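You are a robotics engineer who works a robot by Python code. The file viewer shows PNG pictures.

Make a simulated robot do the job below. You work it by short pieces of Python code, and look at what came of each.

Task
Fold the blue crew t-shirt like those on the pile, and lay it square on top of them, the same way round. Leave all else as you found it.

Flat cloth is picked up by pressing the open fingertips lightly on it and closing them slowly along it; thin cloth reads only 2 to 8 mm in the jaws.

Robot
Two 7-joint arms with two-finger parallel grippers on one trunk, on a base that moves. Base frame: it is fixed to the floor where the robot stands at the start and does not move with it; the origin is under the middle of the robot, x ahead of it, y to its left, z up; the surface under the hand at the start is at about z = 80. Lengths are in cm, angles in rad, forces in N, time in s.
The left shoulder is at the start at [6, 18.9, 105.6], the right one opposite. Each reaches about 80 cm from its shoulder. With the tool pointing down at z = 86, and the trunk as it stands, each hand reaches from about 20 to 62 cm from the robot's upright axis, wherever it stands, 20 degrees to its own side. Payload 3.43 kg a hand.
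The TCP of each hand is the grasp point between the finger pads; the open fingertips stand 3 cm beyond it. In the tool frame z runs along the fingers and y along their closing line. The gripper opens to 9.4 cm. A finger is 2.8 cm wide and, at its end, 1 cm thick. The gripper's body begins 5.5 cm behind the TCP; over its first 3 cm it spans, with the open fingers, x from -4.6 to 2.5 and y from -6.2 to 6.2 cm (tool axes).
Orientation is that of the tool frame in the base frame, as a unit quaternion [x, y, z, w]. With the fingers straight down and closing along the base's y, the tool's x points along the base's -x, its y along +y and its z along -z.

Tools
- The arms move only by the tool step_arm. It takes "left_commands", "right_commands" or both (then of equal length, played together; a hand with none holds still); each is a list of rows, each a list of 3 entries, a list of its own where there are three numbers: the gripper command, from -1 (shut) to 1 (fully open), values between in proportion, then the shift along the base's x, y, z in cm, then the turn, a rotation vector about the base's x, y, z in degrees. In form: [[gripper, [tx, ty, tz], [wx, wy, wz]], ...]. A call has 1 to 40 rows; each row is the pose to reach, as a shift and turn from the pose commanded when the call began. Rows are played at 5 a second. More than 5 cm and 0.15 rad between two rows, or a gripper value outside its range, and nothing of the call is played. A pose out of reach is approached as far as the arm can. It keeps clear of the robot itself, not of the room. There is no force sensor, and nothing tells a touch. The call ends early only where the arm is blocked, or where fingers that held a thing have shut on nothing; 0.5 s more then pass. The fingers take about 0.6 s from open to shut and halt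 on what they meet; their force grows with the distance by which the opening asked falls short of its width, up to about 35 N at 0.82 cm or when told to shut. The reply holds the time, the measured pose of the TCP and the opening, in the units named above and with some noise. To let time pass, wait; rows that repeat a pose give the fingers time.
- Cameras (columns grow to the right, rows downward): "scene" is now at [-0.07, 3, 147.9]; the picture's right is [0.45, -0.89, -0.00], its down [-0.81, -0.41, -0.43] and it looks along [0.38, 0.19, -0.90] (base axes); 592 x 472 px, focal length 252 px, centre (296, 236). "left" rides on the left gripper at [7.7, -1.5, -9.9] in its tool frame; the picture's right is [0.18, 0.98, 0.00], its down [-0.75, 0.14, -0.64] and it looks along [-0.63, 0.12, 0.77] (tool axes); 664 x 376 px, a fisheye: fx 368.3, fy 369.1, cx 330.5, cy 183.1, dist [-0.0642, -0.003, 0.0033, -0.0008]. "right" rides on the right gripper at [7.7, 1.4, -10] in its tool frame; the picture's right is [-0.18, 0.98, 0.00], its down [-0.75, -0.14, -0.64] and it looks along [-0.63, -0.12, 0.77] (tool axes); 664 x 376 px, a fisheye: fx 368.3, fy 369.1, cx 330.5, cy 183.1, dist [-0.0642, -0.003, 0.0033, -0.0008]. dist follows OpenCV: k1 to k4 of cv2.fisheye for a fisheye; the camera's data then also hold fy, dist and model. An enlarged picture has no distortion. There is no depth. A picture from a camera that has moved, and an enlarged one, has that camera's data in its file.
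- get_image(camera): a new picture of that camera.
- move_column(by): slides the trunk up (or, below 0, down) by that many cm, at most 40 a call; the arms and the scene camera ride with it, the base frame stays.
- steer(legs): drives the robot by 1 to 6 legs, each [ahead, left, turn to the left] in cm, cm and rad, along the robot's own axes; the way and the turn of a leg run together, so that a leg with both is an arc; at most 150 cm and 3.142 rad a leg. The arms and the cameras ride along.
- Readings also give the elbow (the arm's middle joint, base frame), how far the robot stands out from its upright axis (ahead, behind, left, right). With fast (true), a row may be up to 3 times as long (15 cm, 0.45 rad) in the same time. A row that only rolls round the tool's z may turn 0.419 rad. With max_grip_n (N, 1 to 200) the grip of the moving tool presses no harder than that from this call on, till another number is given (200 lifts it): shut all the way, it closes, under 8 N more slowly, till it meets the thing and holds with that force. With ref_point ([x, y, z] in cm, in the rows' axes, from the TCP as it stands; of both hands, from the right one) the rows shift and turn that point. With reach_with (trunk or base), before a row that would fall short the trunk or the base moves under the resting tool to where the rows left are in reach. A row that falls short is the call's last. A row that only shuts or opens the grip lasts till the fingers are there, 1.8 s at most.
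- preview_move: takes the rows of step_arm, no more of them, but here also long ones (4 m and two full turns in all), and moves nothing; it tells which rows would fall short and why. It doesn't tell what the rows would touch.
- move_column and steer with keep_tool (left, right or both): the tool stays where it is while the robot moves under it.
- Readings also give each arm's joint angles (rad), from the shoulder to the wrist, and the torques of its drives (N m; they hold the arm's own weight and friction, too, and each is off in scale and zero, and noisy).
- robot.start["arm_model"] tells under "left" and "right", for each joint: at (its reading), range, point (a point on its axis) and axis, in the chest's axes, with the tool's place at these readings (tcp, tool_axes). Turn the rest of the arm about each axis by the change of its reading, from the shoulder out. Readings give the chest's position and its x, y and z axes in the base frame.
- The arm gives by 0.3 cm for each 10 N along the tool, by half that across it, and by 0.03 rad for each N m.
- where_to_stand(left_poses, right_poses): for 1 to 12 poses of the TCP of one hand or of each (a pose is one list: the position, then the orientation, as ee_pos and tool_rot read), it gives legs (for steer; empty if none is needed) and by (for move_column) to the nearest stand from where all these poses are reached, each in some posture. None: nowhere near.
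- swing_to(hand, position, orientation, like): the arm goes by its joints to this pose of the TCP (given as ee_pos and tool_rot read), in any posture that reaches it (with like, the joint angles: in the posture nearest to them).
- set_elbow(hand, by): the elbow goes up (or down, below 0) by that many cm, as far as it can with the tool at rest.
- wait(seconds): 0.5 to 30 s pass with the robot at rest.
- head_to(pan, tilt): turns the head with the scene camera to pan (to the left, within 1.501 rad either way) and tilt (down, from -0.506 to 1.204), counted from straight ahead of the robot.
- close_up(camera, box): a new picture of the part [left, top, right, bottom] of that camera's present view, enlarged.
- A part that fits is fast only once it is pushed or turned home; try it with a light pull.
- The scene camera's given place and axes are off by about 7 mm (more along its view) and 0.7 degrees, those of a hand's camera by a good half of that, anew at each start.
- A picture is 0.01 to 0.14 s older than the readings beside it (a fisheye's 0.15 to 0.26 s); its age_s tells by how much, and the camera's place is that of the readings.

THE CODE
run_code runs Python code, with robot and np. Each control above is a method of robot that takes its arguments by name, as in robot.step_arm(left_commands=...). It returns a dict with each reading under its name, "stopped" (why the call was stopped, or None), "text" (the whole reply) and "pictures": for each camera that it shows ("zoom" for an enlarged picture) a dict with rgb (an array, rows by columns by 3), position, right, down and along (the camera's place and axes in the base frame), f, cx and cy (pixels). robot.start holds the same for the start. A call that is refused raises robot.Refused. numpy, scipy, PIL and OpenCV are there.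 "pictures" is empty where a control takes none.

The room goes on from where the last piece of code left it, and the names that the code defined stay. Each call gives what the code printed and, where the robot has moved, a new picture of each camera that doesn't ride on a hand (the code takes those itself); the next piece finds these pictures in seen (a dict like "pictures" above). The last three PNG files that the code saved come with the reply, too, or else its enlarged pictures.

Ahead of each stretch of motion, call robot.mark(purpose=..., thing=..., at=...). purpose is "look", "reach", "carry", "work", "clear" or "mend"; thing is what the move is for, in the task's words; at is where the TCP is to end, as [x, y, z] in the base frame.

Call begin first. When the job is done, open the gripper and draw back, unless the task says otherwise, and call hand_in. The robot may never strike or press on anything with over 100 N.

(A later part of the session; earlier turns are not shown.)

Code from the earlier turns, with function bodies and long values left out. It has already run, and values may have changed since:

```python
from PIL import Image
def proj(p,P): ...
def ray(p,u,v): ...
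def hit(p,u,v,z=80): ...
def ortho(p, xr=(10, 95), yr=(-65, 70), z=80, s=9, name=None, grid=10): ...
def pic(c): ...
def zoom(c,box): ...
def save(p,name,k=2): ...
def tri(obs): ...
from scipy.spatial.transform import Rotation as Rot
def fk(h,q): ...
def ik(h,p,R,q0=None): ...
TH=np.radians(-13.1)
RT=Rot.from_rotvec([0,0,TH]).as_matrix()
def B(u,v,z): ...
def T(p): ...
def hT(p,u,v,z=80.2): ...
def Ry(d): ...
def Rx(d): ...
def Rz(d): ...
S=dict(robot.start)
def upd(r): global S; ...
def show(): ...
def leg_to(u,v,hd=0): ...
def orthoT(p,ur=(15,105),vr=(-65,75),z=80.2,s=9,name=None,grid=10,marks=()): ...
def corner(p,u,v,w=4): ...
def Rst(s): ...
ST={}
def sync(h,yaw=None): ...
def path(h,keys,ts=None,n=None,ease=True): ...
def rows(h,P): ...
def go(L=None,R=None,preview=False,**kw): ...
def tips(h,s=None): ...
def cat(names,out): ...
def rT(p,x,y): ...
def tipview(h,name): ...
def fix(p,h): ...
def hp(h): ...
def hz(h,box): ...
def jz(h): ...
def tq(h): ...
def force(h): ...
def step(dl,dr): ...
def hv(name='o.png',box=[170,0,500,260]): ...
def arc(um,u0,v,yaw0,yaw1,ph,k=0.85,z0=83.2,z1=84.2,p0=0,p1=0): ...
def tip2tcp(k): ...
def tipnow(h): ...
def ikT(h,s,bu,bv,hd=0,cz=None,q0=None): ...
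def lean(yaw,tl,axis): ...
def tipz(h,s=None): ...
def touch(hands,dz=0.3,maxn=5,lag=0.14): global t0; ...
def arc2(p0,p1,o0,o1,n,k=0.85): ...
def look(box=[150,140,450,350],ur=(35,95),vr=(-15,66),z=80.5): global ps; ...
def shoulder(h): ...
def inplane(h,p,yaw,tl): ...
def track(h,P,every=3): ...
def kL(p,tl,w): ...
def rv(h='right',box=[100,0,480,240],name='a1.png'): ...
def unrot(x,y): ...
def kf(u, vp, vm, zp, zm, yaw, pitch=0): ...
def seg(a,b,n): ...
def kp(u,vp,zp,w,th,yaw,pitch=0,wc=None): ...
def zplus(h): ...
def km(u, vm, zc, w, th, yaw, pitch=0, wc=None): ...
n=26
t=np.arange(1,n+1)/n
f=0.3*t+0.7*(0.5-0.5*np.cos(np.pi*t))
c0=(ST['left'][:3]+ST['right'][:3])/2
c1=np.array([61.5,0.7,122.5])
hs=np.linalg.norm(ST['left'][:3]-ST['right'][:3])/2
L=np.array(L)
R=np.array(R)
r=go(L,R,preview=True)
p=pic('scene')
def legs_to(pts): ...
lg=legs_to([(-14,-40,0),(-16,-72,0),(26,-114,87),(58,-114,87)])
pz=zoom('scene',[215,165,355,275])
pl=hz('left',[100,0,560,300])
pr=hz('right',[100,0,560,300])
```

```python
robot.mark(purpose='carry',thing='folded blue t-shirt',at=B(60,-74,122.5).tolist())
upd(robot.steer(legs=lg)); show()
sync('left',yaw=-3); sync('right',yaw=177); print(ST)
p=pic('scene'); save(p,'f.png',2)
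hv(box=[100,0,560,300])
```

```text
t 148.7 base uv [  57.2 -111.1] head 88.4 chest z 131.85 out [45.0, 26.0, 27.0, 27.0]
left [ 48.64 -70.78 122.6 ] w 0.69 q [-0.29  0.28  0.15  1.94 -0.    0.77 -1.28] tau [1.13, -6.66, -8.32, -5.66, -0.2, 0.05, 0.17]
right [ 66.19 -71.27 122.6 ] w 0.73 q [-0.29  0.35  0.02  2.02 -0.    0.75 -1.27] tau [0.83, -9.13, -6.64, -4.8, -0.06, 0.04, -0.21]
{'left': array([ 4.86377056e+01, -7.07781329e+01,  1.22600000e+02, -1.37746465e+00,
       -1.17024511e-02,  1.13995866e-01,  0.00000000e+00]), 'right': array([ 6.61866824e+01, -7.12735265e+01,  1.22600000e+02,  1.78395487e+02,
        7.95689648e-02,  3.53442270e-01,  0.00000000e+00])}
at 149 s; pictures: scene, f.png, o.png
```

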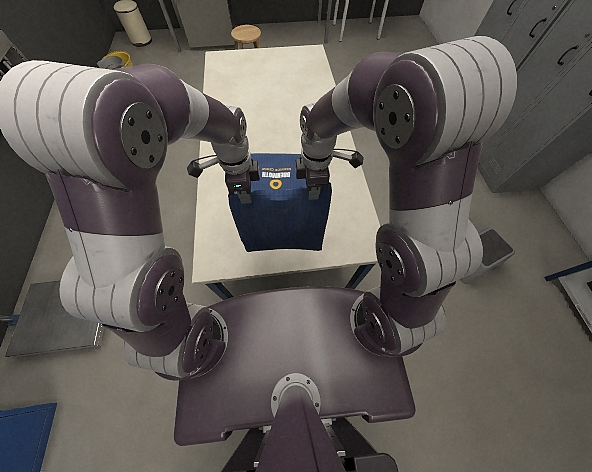

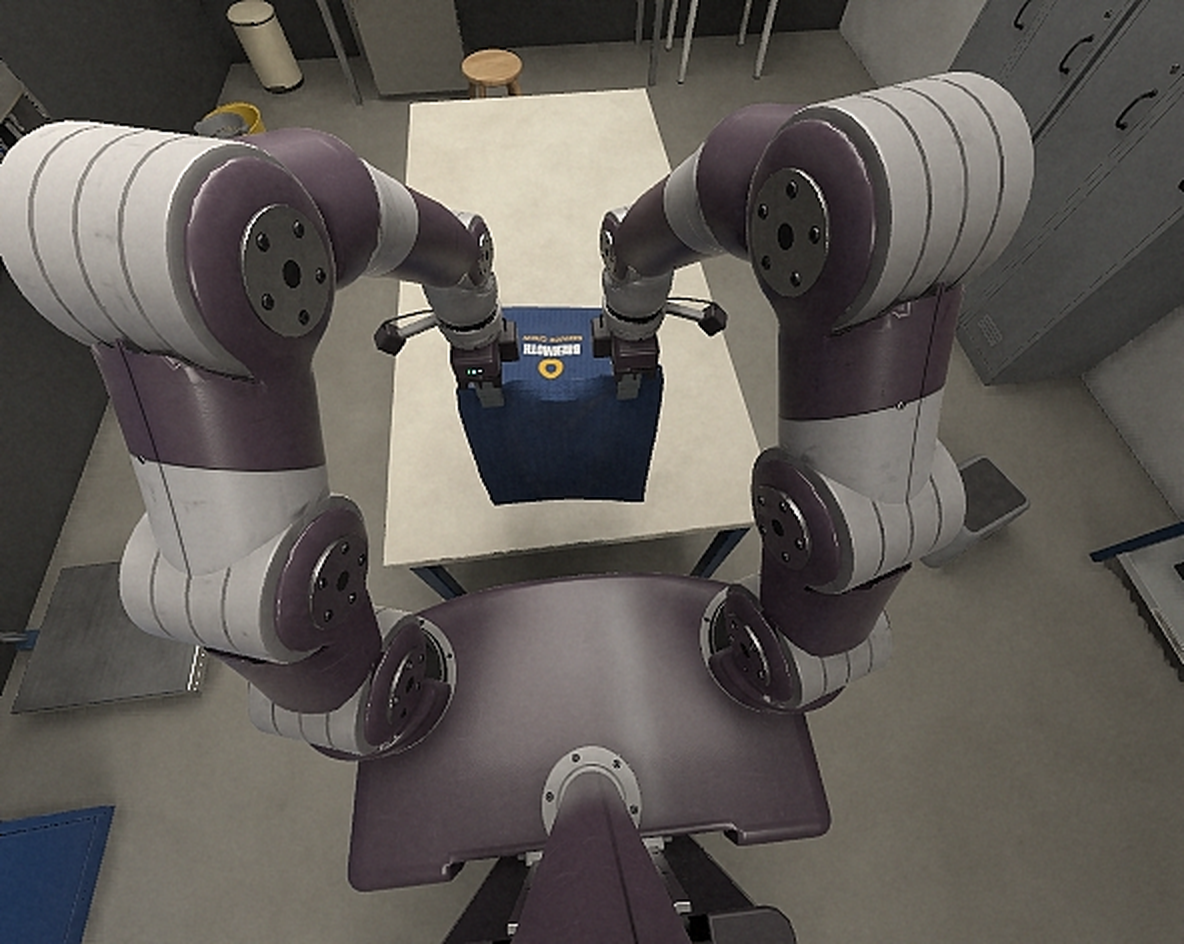

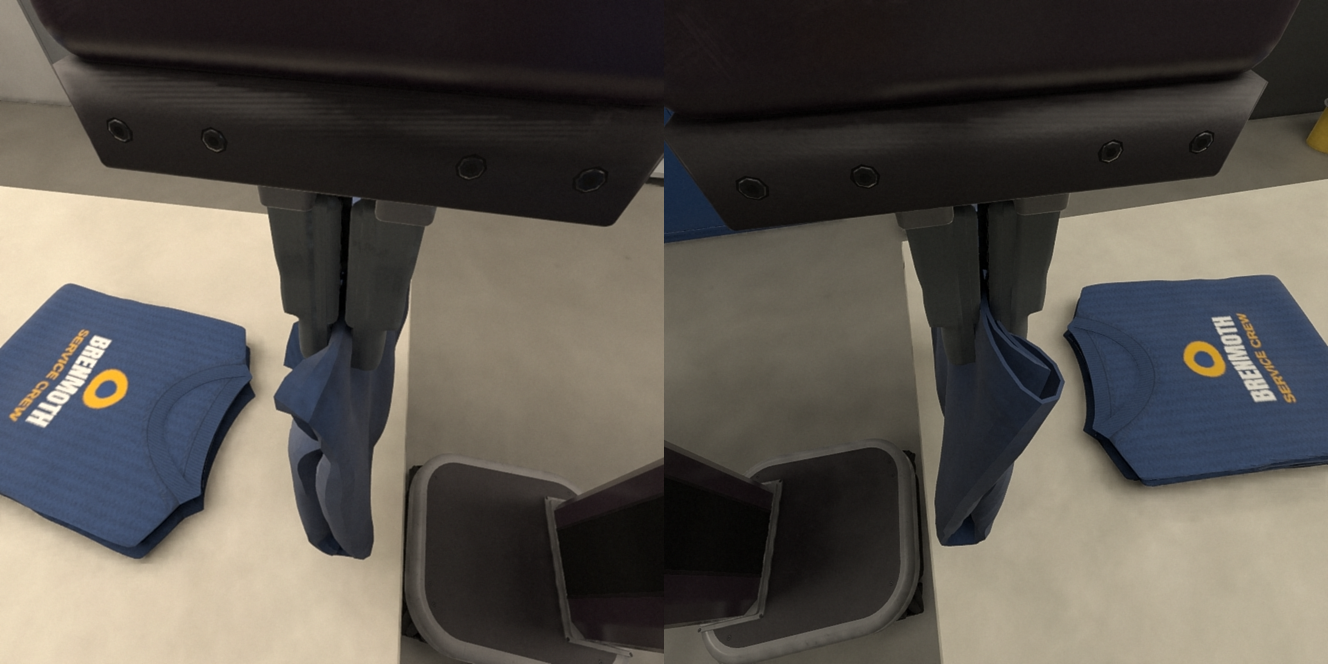

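```python
pl=hz('left',[0,0,664,376]); pr=hz('right',[0,0,664,376])
PB=[(46.5,-18.3),(73.8,-23),(69,-53.3),(43,-51),(46.5,-18.3)]
orthoT(pl,ur=(36,82),vr=(-62,-12),z=84.7,s=14,name='o1.png',grid=5,marks=[PB])
orthoT(pr,ur=(36,82),vr=(-62,-12),z=84.7,s=14,name='o2.png',grid=5,marks=[PB])
cat(['o1.png','o2.png'],'o.png')
orthoT(pl,ur=(10,110),vr=(-140,-60),z=18,s=7,name='o1.png',grid=10)
orthoT(pr,ur=(10,110),vr=(-140,-60),z=18,s=7,name='o2.png',grid=10)
cat(['o1.png','o2.png'],'b.png')
ps=zoom('scene',[180,140,390,310]); orthoT(ps,ur=(15,105),vr=(-90,-10),z=80,s=10,name='s.png',grid=10)
```

```text
at 149 s; pictures: o.png, b.png, s.png
```

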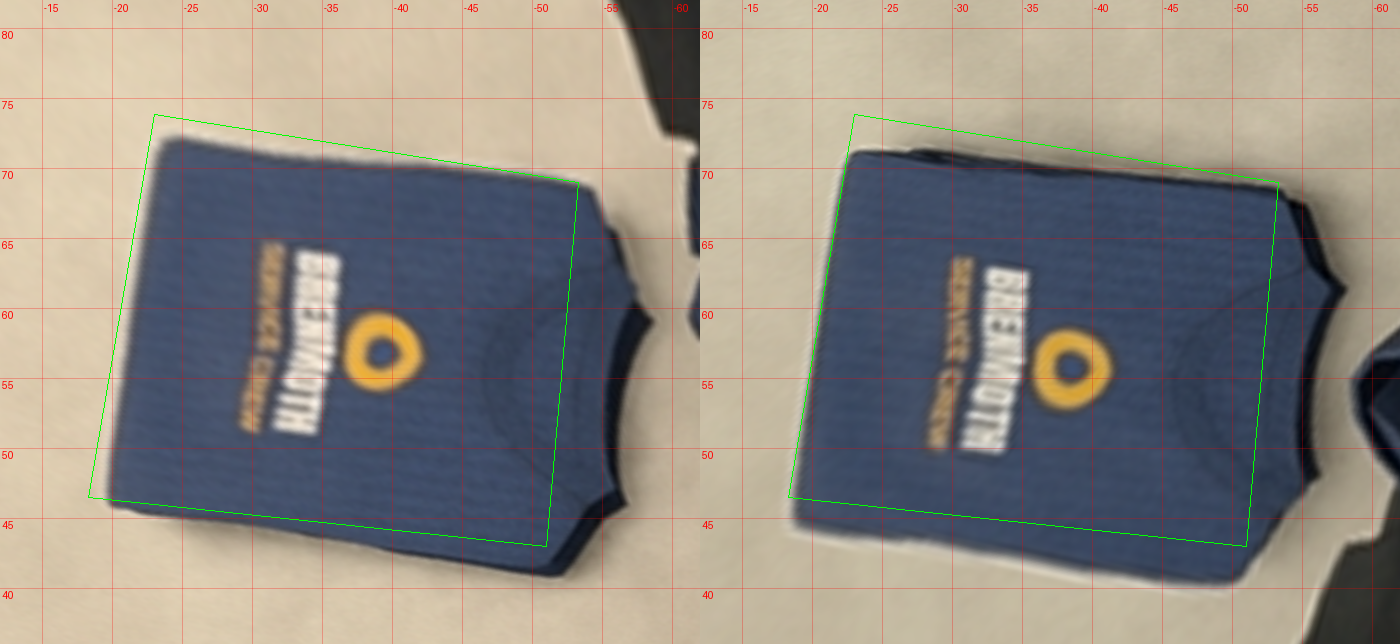

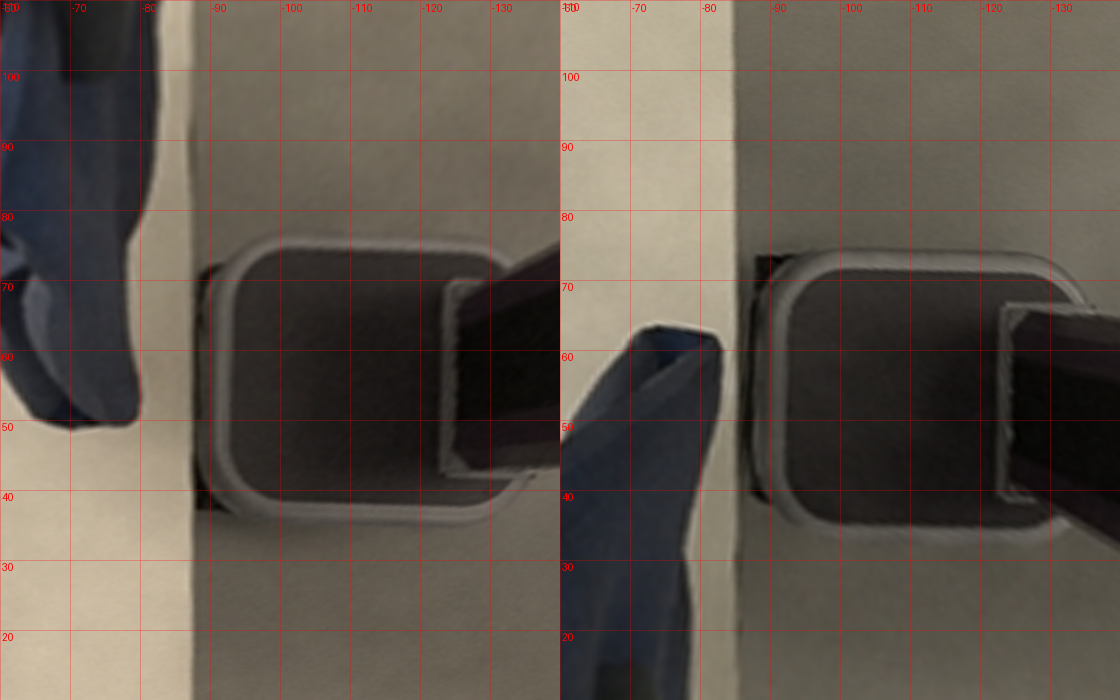

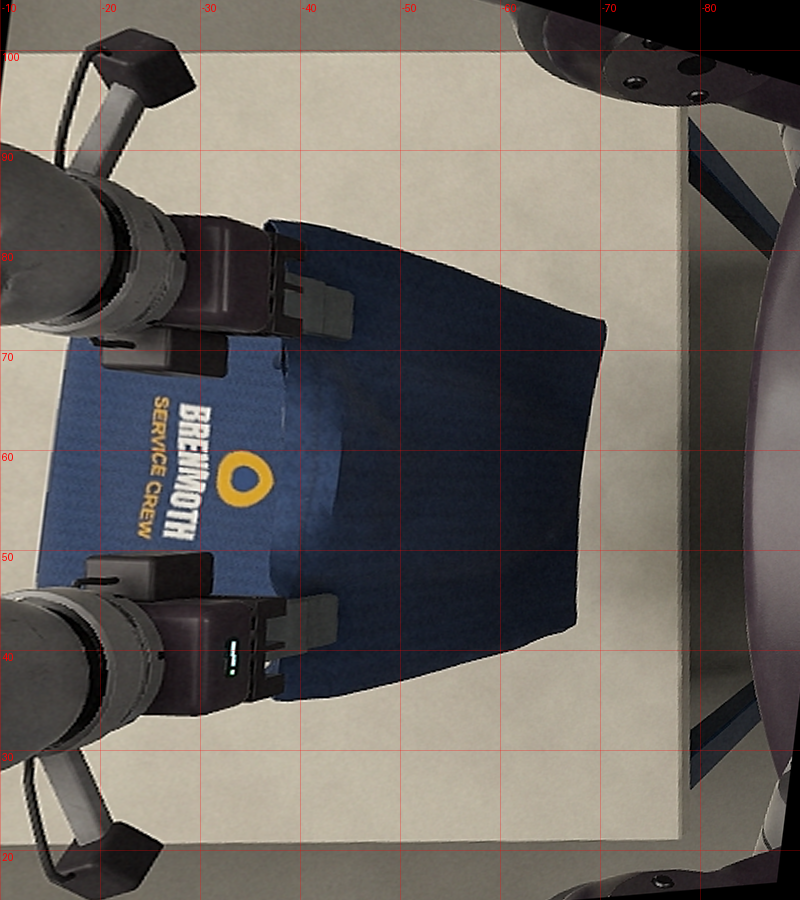

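```python
AX=np.array([np.sin(np.radians(7)),np.cos(np.radians(7)),0]); LAT=np.array([-AX[1],AX[0],0])  # LAT: to the robot's left
F0=np.array([59.2,-21.0,0]); HS=8.85
def kP(h,s,z,tl,w=0,lat=0,blend=0,sh=None):
    # tip at s along the pile's axis from its fold edge (negative = toward the collar)
    p=F0+AX*s+LAT*((HS if h=='left' else -HS)+lat)+np.array([0,0,z])
    d=AX[:2]
    if blend:
        e=p[:2]-(shoulder(h) if sh is None else sh)[:2]; e/=np.linalg.norm(e); d=d*(1-blend)+e*blend
    o=lean(-7 if h=='left' else 173,-tl,[-d[1],d[0],0])
    if h=='right' and o[0]<0: o[0]+=360
    return tip2tcp([*p,*o,w])
for D in (74,78):
  b=F0-AX*D-LAT*2
  for cz in (132,124,118):
    print(D,b.round(1),cz)
    for s,z,tl,q0 in [(1,116,55,[-.2,1,0,1,0,0,-1.4]),(-14,103,60,[-.2,.8,.3,1.6,0,-.5,-1.4]),(-28.5,87.3,65,[-.3,.8,.8,1.9,0,-1.5,-1.4]),(-35,87.3,50,[-.3,.8,.8,1.9,0,-1.5,-1.4])]:
        print('   ',s,ikT('left',kP('left',s,z,tl),b[0],b[1],83,cz,q0=q0))
```

```text
74 [ 52.2 -94.7   0. ] 132
    1 (array([-0.16,  1.03, -0.03,  1.35,  0.67, -0.21, -2.14]), np.float64(0.0))
    -14 (array([-0.23,  0.91,  0.47,  1.67,  0.24, -0.96, -1.59]), np.float64(0.0))
    -28.5 (array([-0.41,  1.4 ,  0.73,  1.42,  0.37, -1.51, -1.41]), np.float64(0.0))
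    -35 (array([-0.48,  1.21,  0.81,  1.64,  0.37, -1.35, -1.33]), np.float64(0.0))
74 [ 52.2 -94.7   0. ] 124
    1 (array([-0.16,  0.55,  0.77,  0.69, -0.65,  0.21, -0.84]), np.float64(0.0))
    -14 (array([-0.23,  0.68,  0.42,  1.83,  0.26, -0.85, -1.63]), np.float64(0.0))
    -28.5 (array([-0.41,  1.08,  0.81,  1.68,  0.37, -1.53, -1.41]), np.float64(0.0))
    -35 (array([-0.48,  0.91,  0.84,  1.92,  0.37, -1.35, -1.33]), np.float64(0.0))
74 [ 52.2 -94.7   0. ] 118
    1 (array([-0.16,  0.64,  0.3 ,  1.05, -0.58,  0.23, -0.92]), np.float64(0.0))
    -14 (array([-0.23,  0.53,  0.35,  1.92,  0.3 , -0.72, -1.68]), np.float64(0.0))
    -28.5 (array([-0.41,  0.85,  0.82,  1.88,  0.37, -1.51, -1.41]), np.float64(0.0))
    -35 (array([-0.48,  0.7 ,  0.79,  2.13,  0.37, -1.31, -1.35]), np.float64(0.0))
78 [ 51.7 -98.7   0. ] 132
    1 (array([-0.14,  0.93,  0.65,  0.44, -0.61,  0.21, -0.89]), np.float64(0.0))
    -14 (array([-0.21,  0.99,  0.39,  1.55,  0.24, -0.84, -1.63]), np.float64(0.0))
    -28.5 (array([-0.34,  1.41,  0.65,  1.37,  0.31, -1.41, -1.47]), np.float64(0.0))
    -35 (array([-0.39,  1.21,  0.74,  1.6 ,  0.31, -1.26, -1.41]), np.float64(0.0))
78 [ 51.7 -98.7   0. ] 124
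    1 (array([-0.14,  0.9 ,  0.25,  0.84, -0.55,  0.23, -0.95]), np.float64(0.0))
    -14 (array([-0.2 ,  0.76,  0.36,  1.7 ,  0.27, -0.74, -1.67]), np.float64(0.0))
    -28.5 (array([-0.34,  1.09,  0.74,  1.63,  0.31, -1.43, -1.47]), np.float64(0.0))
    -35 (array([-0.39,  0.91,  0.76,  1.87,  0.31, -1.25, -1.41]), np.float64(0.0))
78 [ 51.7 -98.7   0. ] 118
    1 (array([-0.14,  0.94, -0.02,  0.95, -0.37,  0.33, -1.14]), np.float64(0.0))
    -14 (array([-0.2 ,  0.62,  0.3 ,  1.78,  0.31, -0.62, -1.72]), np.float64(0.0))
    -28.5 (array([-0.34,  0.87,  0.74,  1.81,  0.31, -1.4 , -1.48]), np.float64(0.0))
    -35 (array([-0.39,  0.7 ,  0.72,  2.06,  0.32, -1.19, -1.43]), np.float64(0.0))
at 149 s; pictures: none, as the robot has not moved
```

```python
robot.mark(purpose='carry',thing='folded blue t-shirt',at=B(59.3,-22,118).tolist())
upd(robot.steer(legs=legs_to([(52,-96.7,83)]))); show()
sync('left',yaw=-7); sync('right',yaw=173)
def sl(h):
    d=tipnow(h)-F0; return round(d@AX,2),round(d@LAT,2),round(d[2],2)
print(sl('left'),sl('right'),ST)
s0=(sl('left')[0]+sl('right')[0])/2; l0=(sl('left')[1]+sl('right')[1])/2; z0=sl('left')[2]
n=30; t=np.arange(1,n+1)/n; f=0.2*t+0.8*(0.5-0.5*np.cos(np.pi*t))
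def phA(h): return np.array([kP(h,s0+(0.5-s0)*fi,z0+(116.5-z0)*fi,64*min(1,fi*1.15),lat=l0*(1-fi),blend=1.0 if fi<0.8 else 1-(fi-0.8)*2) for fi in f])
L=phA('left'); R=phA('right'); track('left',L); track('right',R,6)
r=go(L,R,preview=True)
```

```text
STOPPED stopped in leg 1: the robot was blocked (the scanner: something stands in the base's way); the commanded pose is now the measured one
t 154.5 base uv [  52.8 -102. ] head 85.1 chest z 131.84 out [45.0, 25.0, 27.0, 27.0]
left [ 47.69 -60.89 122.58] w 0.69 q [-0.29  0.28  0.15  1.94 -0.    0.77 -1.28] tau [1.54, -7.27, -8.17, -5.3, -0.24, 0.01, 0.15]
right [ 65.22 -62.41 122.55] w 0.73 q [-0.29  0.35  0.02  2.02 -0.    0.75 -1.27] tau [-0.02, -9.5, -6.97, -4.42, -0.12, 0.09, -0.11]
(np.float64(-40.99), np.float64(6.57), np.float64(119.58)) (np.float64(-40.35), np.float64(-11.02), np.float64(119.55)) {'left': array([ 4.76908385e+01, -6.08852899e+01,  1.22580000e+02, -4.84536658e+00,
       -1.22512425e-01,  1.06021407e-01,  0.00000000e+00]), 'right': array([ 6.52229726e+01, -6.24113223e+01,  1.22550000e+02,  1.75041529e+02,
       -2.43943738e-02,  3.42770476e-01,  0.00000000e+00])}
left 0 [-0.28  0.31  0.14  1.9   0.    0.77 -1.33] 0.0
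left 3 [-0.26  0.33  0.14  1.88  0.    0.71 -1.35] 0.0
left 6 [-0.24  0.36  0.15  1.85  0.    0.59 -1.37] 0.0
left 9 [-0.21  0.41  0.16  1.8   0.01  0.43 -1.4 ] 0.0
left 12 [-0.19  0.49  0.19  1.72  0.01  0.23 -1.43] 0.0
left 15 [-0.16  0.57  0.25  1.59  0.11  0.03 -1.55] 0.0
left 18 [-0.15  0.73  0.21  1.48 -0.02 -0.16 -1.44] 0.0
left 21 [-0.14  0.89  0.19  1.31  0.   -0.3  -1.47] 0.0
left 24 [-0.14  1.05  0.13  1.13  0.08 -0.28 -1.57] 0.0
left 27 [-0.13  1.19  0.04  0.97  0.21 -0.18 -1.7 ] 0.0
left 29 [-0.13  1.25 -0.02  0.92  0.3  -0.13 -1.8 ] 0.0
right 0 [-0.28  0.36  0.01  2.   -0.    0.75 -1.25] 0.0
right 6 [-0.25  0.42  0.01  1.95 -0.    0.57 -1.29] 0.0
right 12 [-0.2   0.55  0.04  1.84 -0.01  0.2  -1.32] 0.0
right 18 [-0.17  0.86 -0.07  1.67  0.01 -0.2  -1.38] 0.0
right 24 [-0.16  1.15 -0.12  1.31  0.17 -0.32 -1.57] 0.0
right 29 [-0.17  1.32 -0.19  1.06  0.52 -0.18 -1.93] 0.0
every row is in reach
at 155 s; pictures: scene
```

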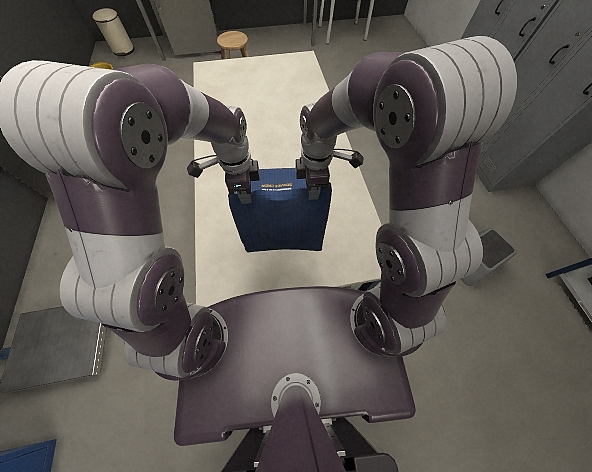

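```python
def phA(h): return np.array([kP(h,s0+(0.0-s0)*fi,z0+(116.5-z0)*fi,66*min(1,fi*1.15),lat=l0*(1-fi),blend=1.0 if fi<0.8 else 1-(fi-0.8)*2.5) for fi in f])
L=phA('left'); R=phA('right')
r=go(L,R,preview=True)
if 'every row' in r['text']:
    go(L,R); show(); print(sl('left'),sl('right'))
    pl=hz('left',[0,0,664,376]); pr=hz('right',[0,0,664,376])
    Image.fromarray(pl['rgb']).rotate(180).save('a.png'); Image.fromarray(pr['rgb']).rotate(180).save('b.png'); cat(['a.png','b.png'],'o.png')
    ps=zoom('scene',[215,120,355,260]); save(ps,'s.png',1.8)
```

```text
right hand would fall short: row 23 (row 23: joint 4 at its end (1 is at the shoulder); short by 0.4 cm and 0.017 rad; another posture of the arm reaches the last pose; with reach_with the robot looks for a place from which the rows are in reach)
at 155 s; pictures: scene
```

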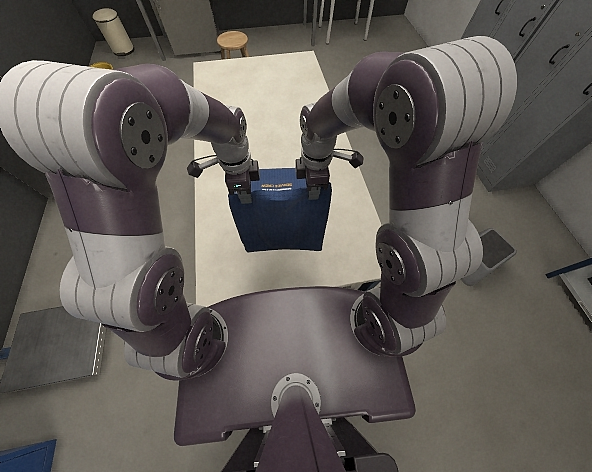

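```python
def phA(h,tl,n=30,s1=0.3,z1=116.5,rate=1.15,be=0.6):
    t=np.arange(1,n+1)/n; f=0.2*t+0.8*(0.5-0.5*np.cos(np.pi*t))
    return np.array([kP(h,s0+(s1-s0)*fi,z0+(z1-z0)*fi,tl*min(1,fi*rate),lat=l0*(1-fi),blend=1.0 if fi<0.8 else 1-(fi-0.8)*5*(1-be)) for fi in f])
def phB(h,tl,n=10,be=0.6):
    return np.array([kP(h,0.3-28.8*f,112-24.7*f+4*np.sin(np.pi*f),tl+(66-tl)*f,blend=be*max(0,1-2*f)) for f in np.linspace(0,1,n)])
for tl,rate,be in [(64,1.15,.6),(60,1.15,1),(62,1.4,.6),(55,1.0,1)]:
    print(tl,rate,be); go(np.vstack([phA('left',tl,rate=rate,be=be),phB('left',tl,be=be)]),np.vstack([phA('right',tl,rate=rate,be=be),phB('right',tl,be=be)]),preview=True)
```

```text
64 1.15 0.6
every row is in reach
60 1.15 1
every row is in reach
62 1.4 0.6
every row is in reach
55 1.0 1
every row is in reach
at 155 s; pictures: scene
```

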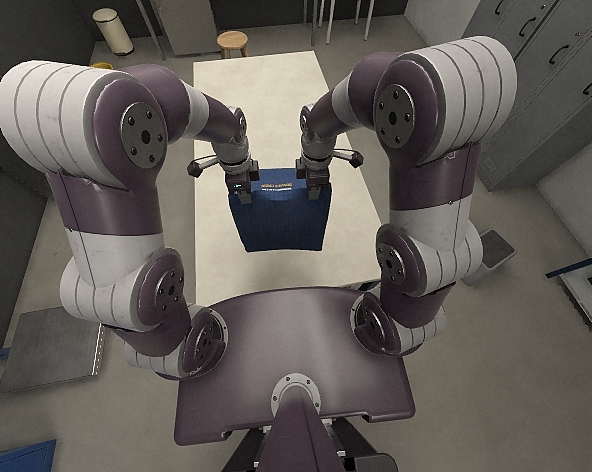

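```python
L=phA('left',60,be=1); R=phA('right',60,be=1)
go(L,R); show(); print(sl('left'),sl('right'))
def hv2(box=[0,0,664,376]):
    global pl,pr
    pl=hz('left',box); pr=hz('right',box)
    Image.fromarray(pl['rgb']).rotate(180).save('a.png'); Image.fromarray(pr['rgb']).rotate(180).save('b.png'); cat(['a.png','b.png'],'o.png')
hv2()
ps=zoom('scene',[215,120,355,260]); save(ps,'s.png',1.8)
```

```text
t 161.5 base uv [  52.8 -102. ] head 85.1 chest z 131.59 out [82.0, 25.0, 26.0, 26.0]
left [ 49.96 -22.11 117.91] w 0.63 q [-0.12  1.18  0.02  0.94 -0.08 -0.05 -1.4 ] tau [1.89, -14.37, -11.97, -7.22, -0.15, -0.8, 0.0]
right [ 68.2  -24.29 117.95] w 0.73 q [-0.14  1.03  0.37  0.7   0.14 -0.01 -1.53] tau [0.27, -18.8, -9.82, -8.01, 0.02, -1.19, -0.13]
(np.float64(0.3), np.float64(8.85), np.float64(116.5)) (np.float64(0.3), np.float64(-8.85), np.float64(116.5))
at 162 s; pictures: scene, o.png, s.png
```

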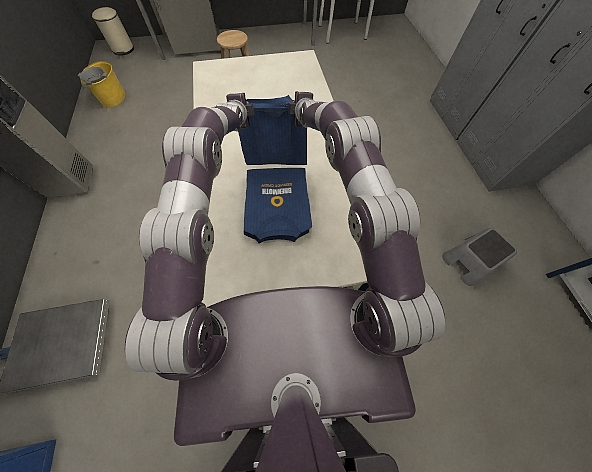

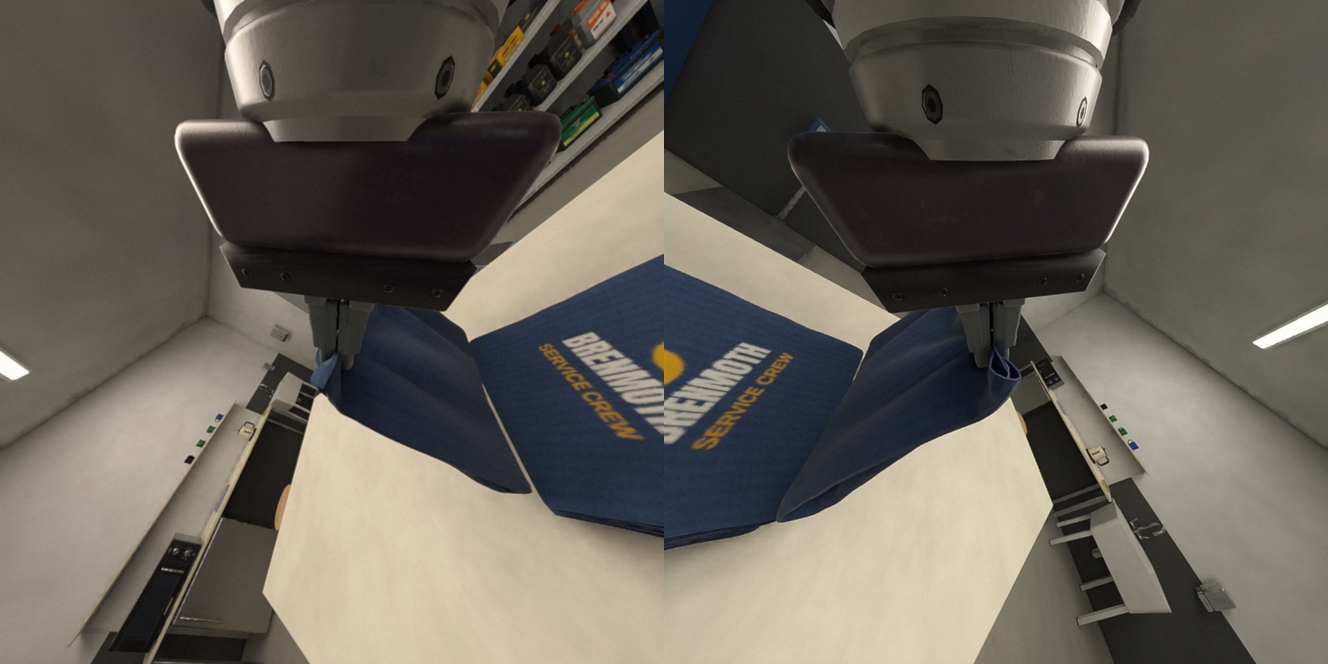

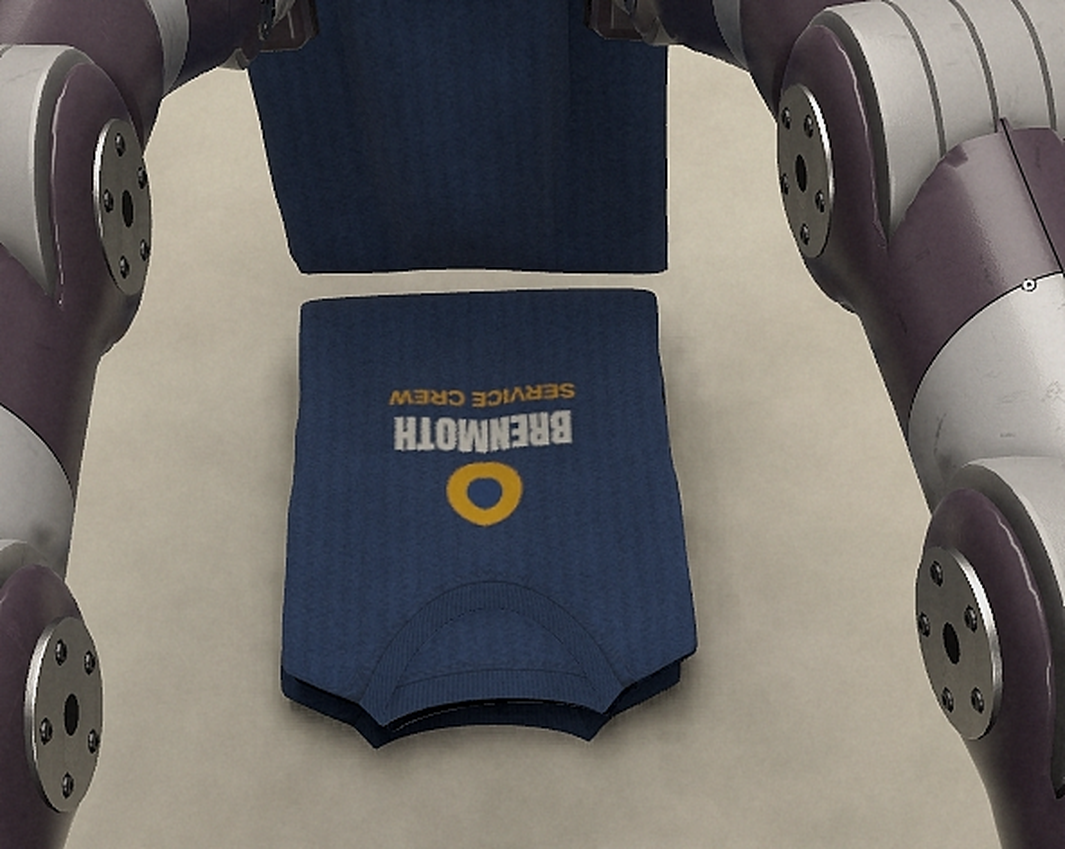

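```python
def SL(X):
    d=T(X)-F0; return np.round([d@AX,d@LAT,d[2]],1)
def ur(x,y): return 663.5-x,663.5-y
for nm,o in [('pack L',[(ps,302/1.8,272/1.8),(pl,*ur(531,491))]),('pile L',[(ps,303/1.8,303/1.8),(pl,*ur(553,513))]),('pile L',[(ps,303/1.8,303/1.8),(pr,*ur(199,350))]),('pack R',[(ps,666/1.8,270/1.8),(pr,*ur(114,521))]),('pack R',[(ps,666/1.8,270/1.8),(pl,*ur(467,340))]),('pile R',[(ps,657/1.8,291/1.8),(pl,*ur(471,342))])]:
    X,e=tri(o); print(nm,SL(X),e)
PILE=[(303,303),(657,291),(696,652),(622,688),(609,716),(386,726),(361,698),(282,660)]
print([SL(hit(ps,x/1.8,y/1.8,84.5)) for x,y in PILE]); ps_pile=ps
```

```text
pack L [-0.4 12.7 89. ] [0.32, 0.32]
pile L [-0.2 13.5 85.3] [0.63, 0.63]
pile L [-0.8 12.9 86.9] [0.35, 0.35]
pack R [ -1.4 -13.7  89.2] [0.47, 0.47]
pack R [  0.1 -13.8  85.9] [1.06, 1.06]
pile R [ -0.5 -13.3  84.8] [0.64, 0.64]
[array([ 0.9, 13.2, 84.5]), array([  0.5, -13.7,  84.5]), array([-30.9, -13.9,  84.5]), array([-33.3,  -8.8,  84.5]), array([-35.3,  -7.8,  84.5]), array([-35.2,   6.8,  84.5]), array([-33. ,   8.4,  84.5]), array([-29.9,  13.7,  84.5])]
at 162 s; pictures: none, as the robot has not moved
```

```python
robot.mark(purpose='carry',thing='folded blue t-shirt',at=(RT@(F0+AX*-31+[0,0,88.5])).tolist())
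def lay(h,keys,n,ts=None,**kw): return path(h,[kP(h,*k[:3],w=k[3],lat=k[4],blend=k[5]) for k in keys],ts=ts,n=n,**kw)
K=[(-0.8,113,60,0,0.1,1),(-4,109.6,60,0,0.2,0.9),(-10,104.3,61,0,0.2,0.6),(-17,98.2,62,0,0.2,0.2)]
L=lay('left',K,20,ts=[4,8,14,21]); R=lay('right',K,20,ts=[4,8,14,21])
r=go(L,R,preview=True)
if 'every row' in r['text']:
    go(L,R); show(); hv2()
    ps=zoom('scene',[215,120,355,260]); save(ps,'s.png',1.8)
```

```text
every row is in reach
t 167.5 base uv [  52.8 -102. ] head 85.1 chest z 131.61 out [65.0, 25.0, 27.0, 27.0]
left [ 47.79 -39.41  99.63] w 0.63 q [-0.19  1.09  0.48  1.4   0.14 -0.91 -1.57] tau [1.41, -11.6, -8.66, -3.86, -0.26, -0.81, 0.04]
right [ 65.52 -41.63  99.62] w 0.73 q [-0.31  1.03  0.62  1.27  0.35 -0.88 -1.61] tau [0.32, -14.71, -8.25, -3.02, -0.06, -1.12, -0.12]
at 168 s; pictures: scene, o.png, s.png
```

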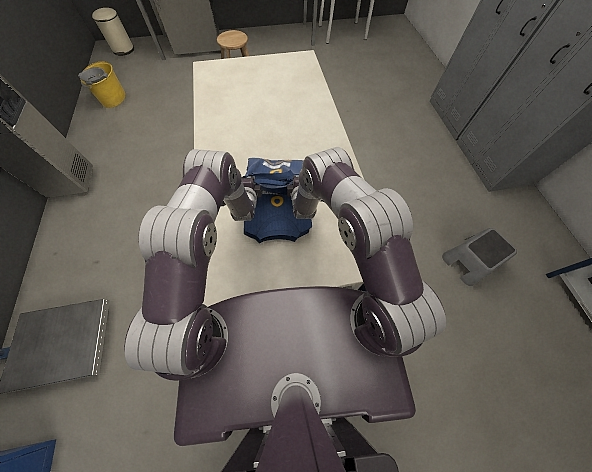

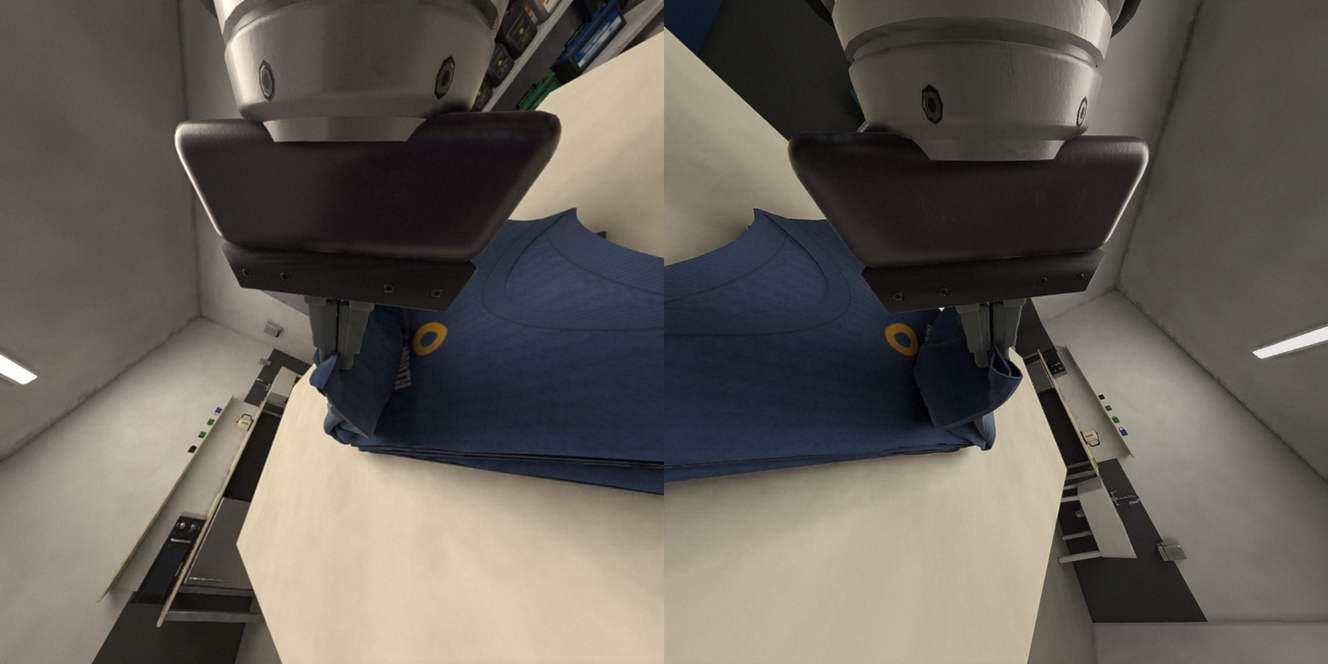

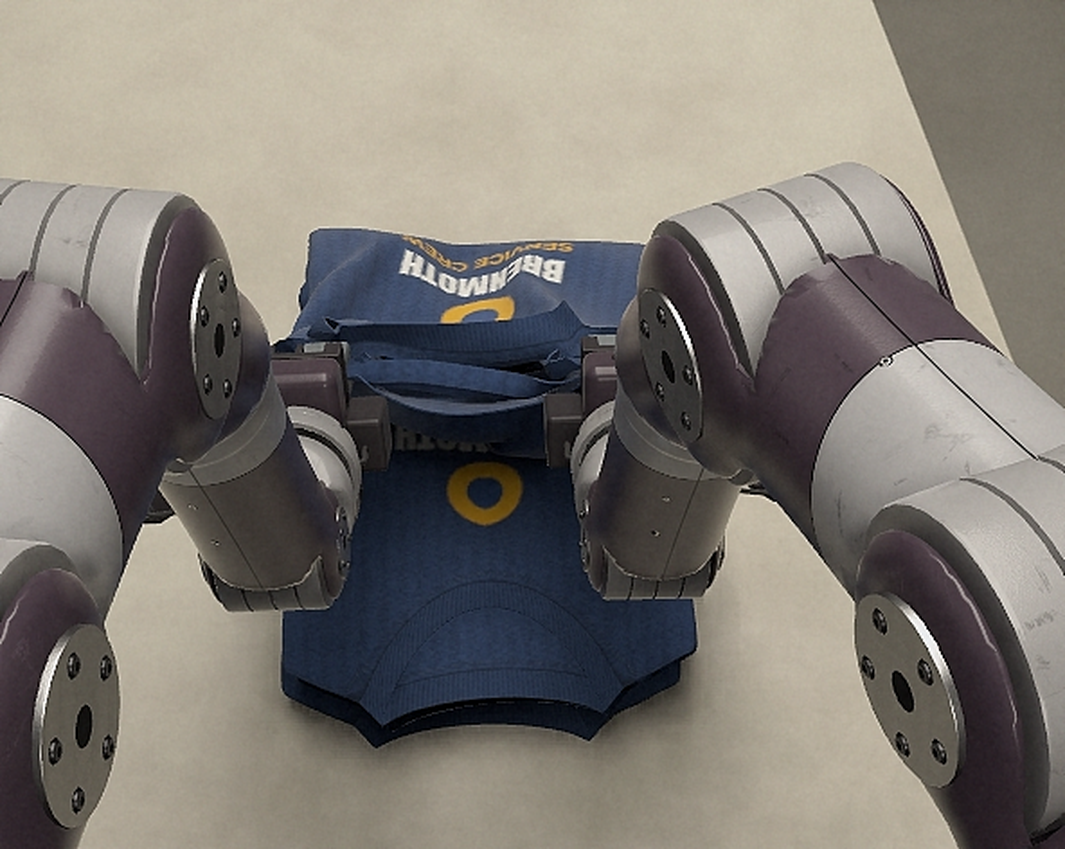

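```python
pl=rv('left',[220,0,440,130],'a1.png'); pr=rv('right',[230,0,450,130],'a2.png')
pq=zoom('scene',[240,145,315,205]); save(pq,'a3.png',1.6)
```

```text
at 168 s; pictures: a1.png, a2.png, a3.png
```

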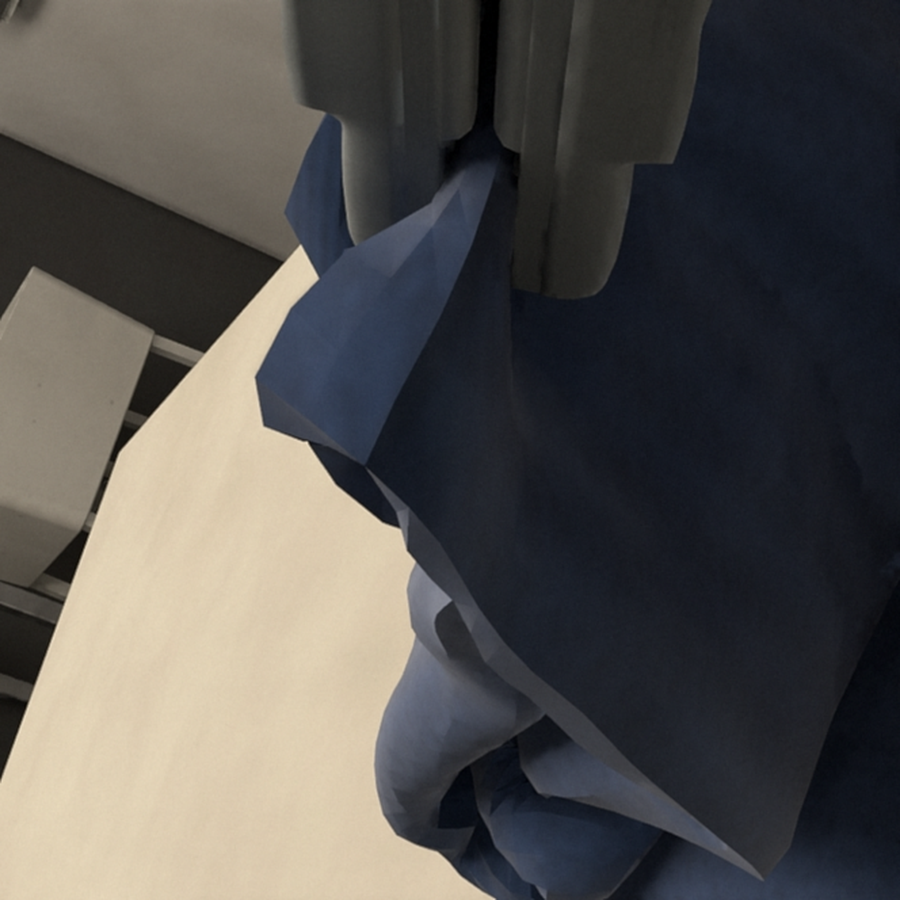

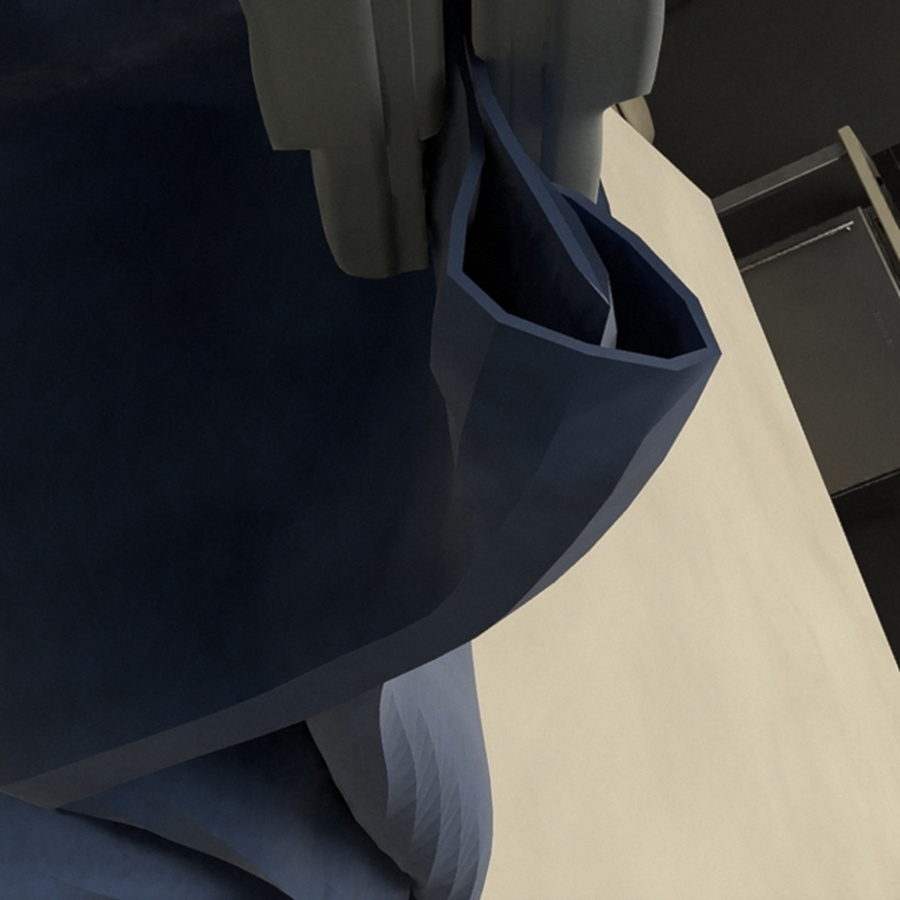

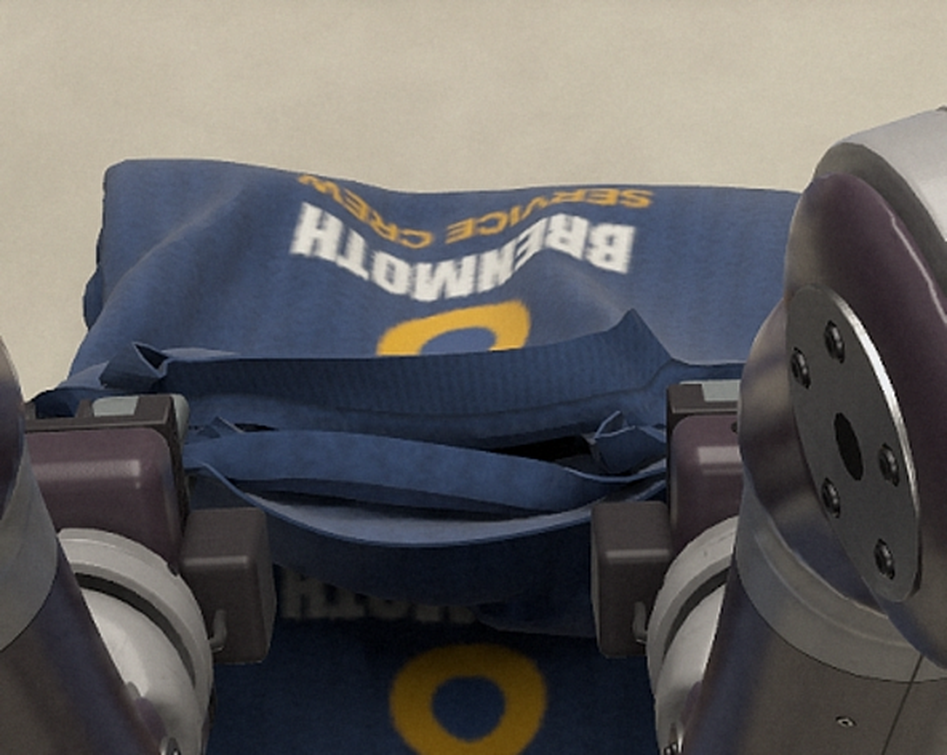

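```python
K=[(-22.5,95,63,0,0.2,0),(-26.5,91,64,0,0.2,0),(-28.3,88.2,65,0,0.2,0)]
L=lay('left',K,14,ts=[6,11,14]); R=lay('right',K,14,ts=[6,11,14])
r=go(L,R,preview=True)
def topv(z=86.5,box=[225,140,335,250]):
    global ps
    ps=zoom('scene',box); save(ps,'s.png',1.8)
    out=[T(hit(ps_pile,x/1.8,y/1.8,84.5))[:2] for x,y in PILE]
    orthoT(ps,ur=(36,82),vr=(-62,-12),z=z,s=18,name='t.png',grid=0,marks=[out+out[:1]])
if 'every row' in r['text']:
    go(L,R); show(); hv2([100,0,564,300]); topv()
```

```text
every row is in reach
t 170.8 base uv [  52.8 -102. ] head 85.1 chest z 131.61 out [54.0, 25.0, 27.0, 28.0]
left [ 46.43 -50.74  89.43] w 0.63 q [-0.27  1.34  0.67  1.33  0.21 -1.33 -1.52] tau [1.48, -9.9, -5.94, -1.51, -0.22, -0.74, 0.01]
right [ 64.12 -52.84  89.54] w 0.73 q [-0.48  1.29  0.77  1.2   0.5  -1.23 -1.51] tau [0.39, -12.55, -4.91, -0.89, 0.01, -1.02, -0.11]
at 171 s; pictures: scene, o.png, s.png, t.png
```

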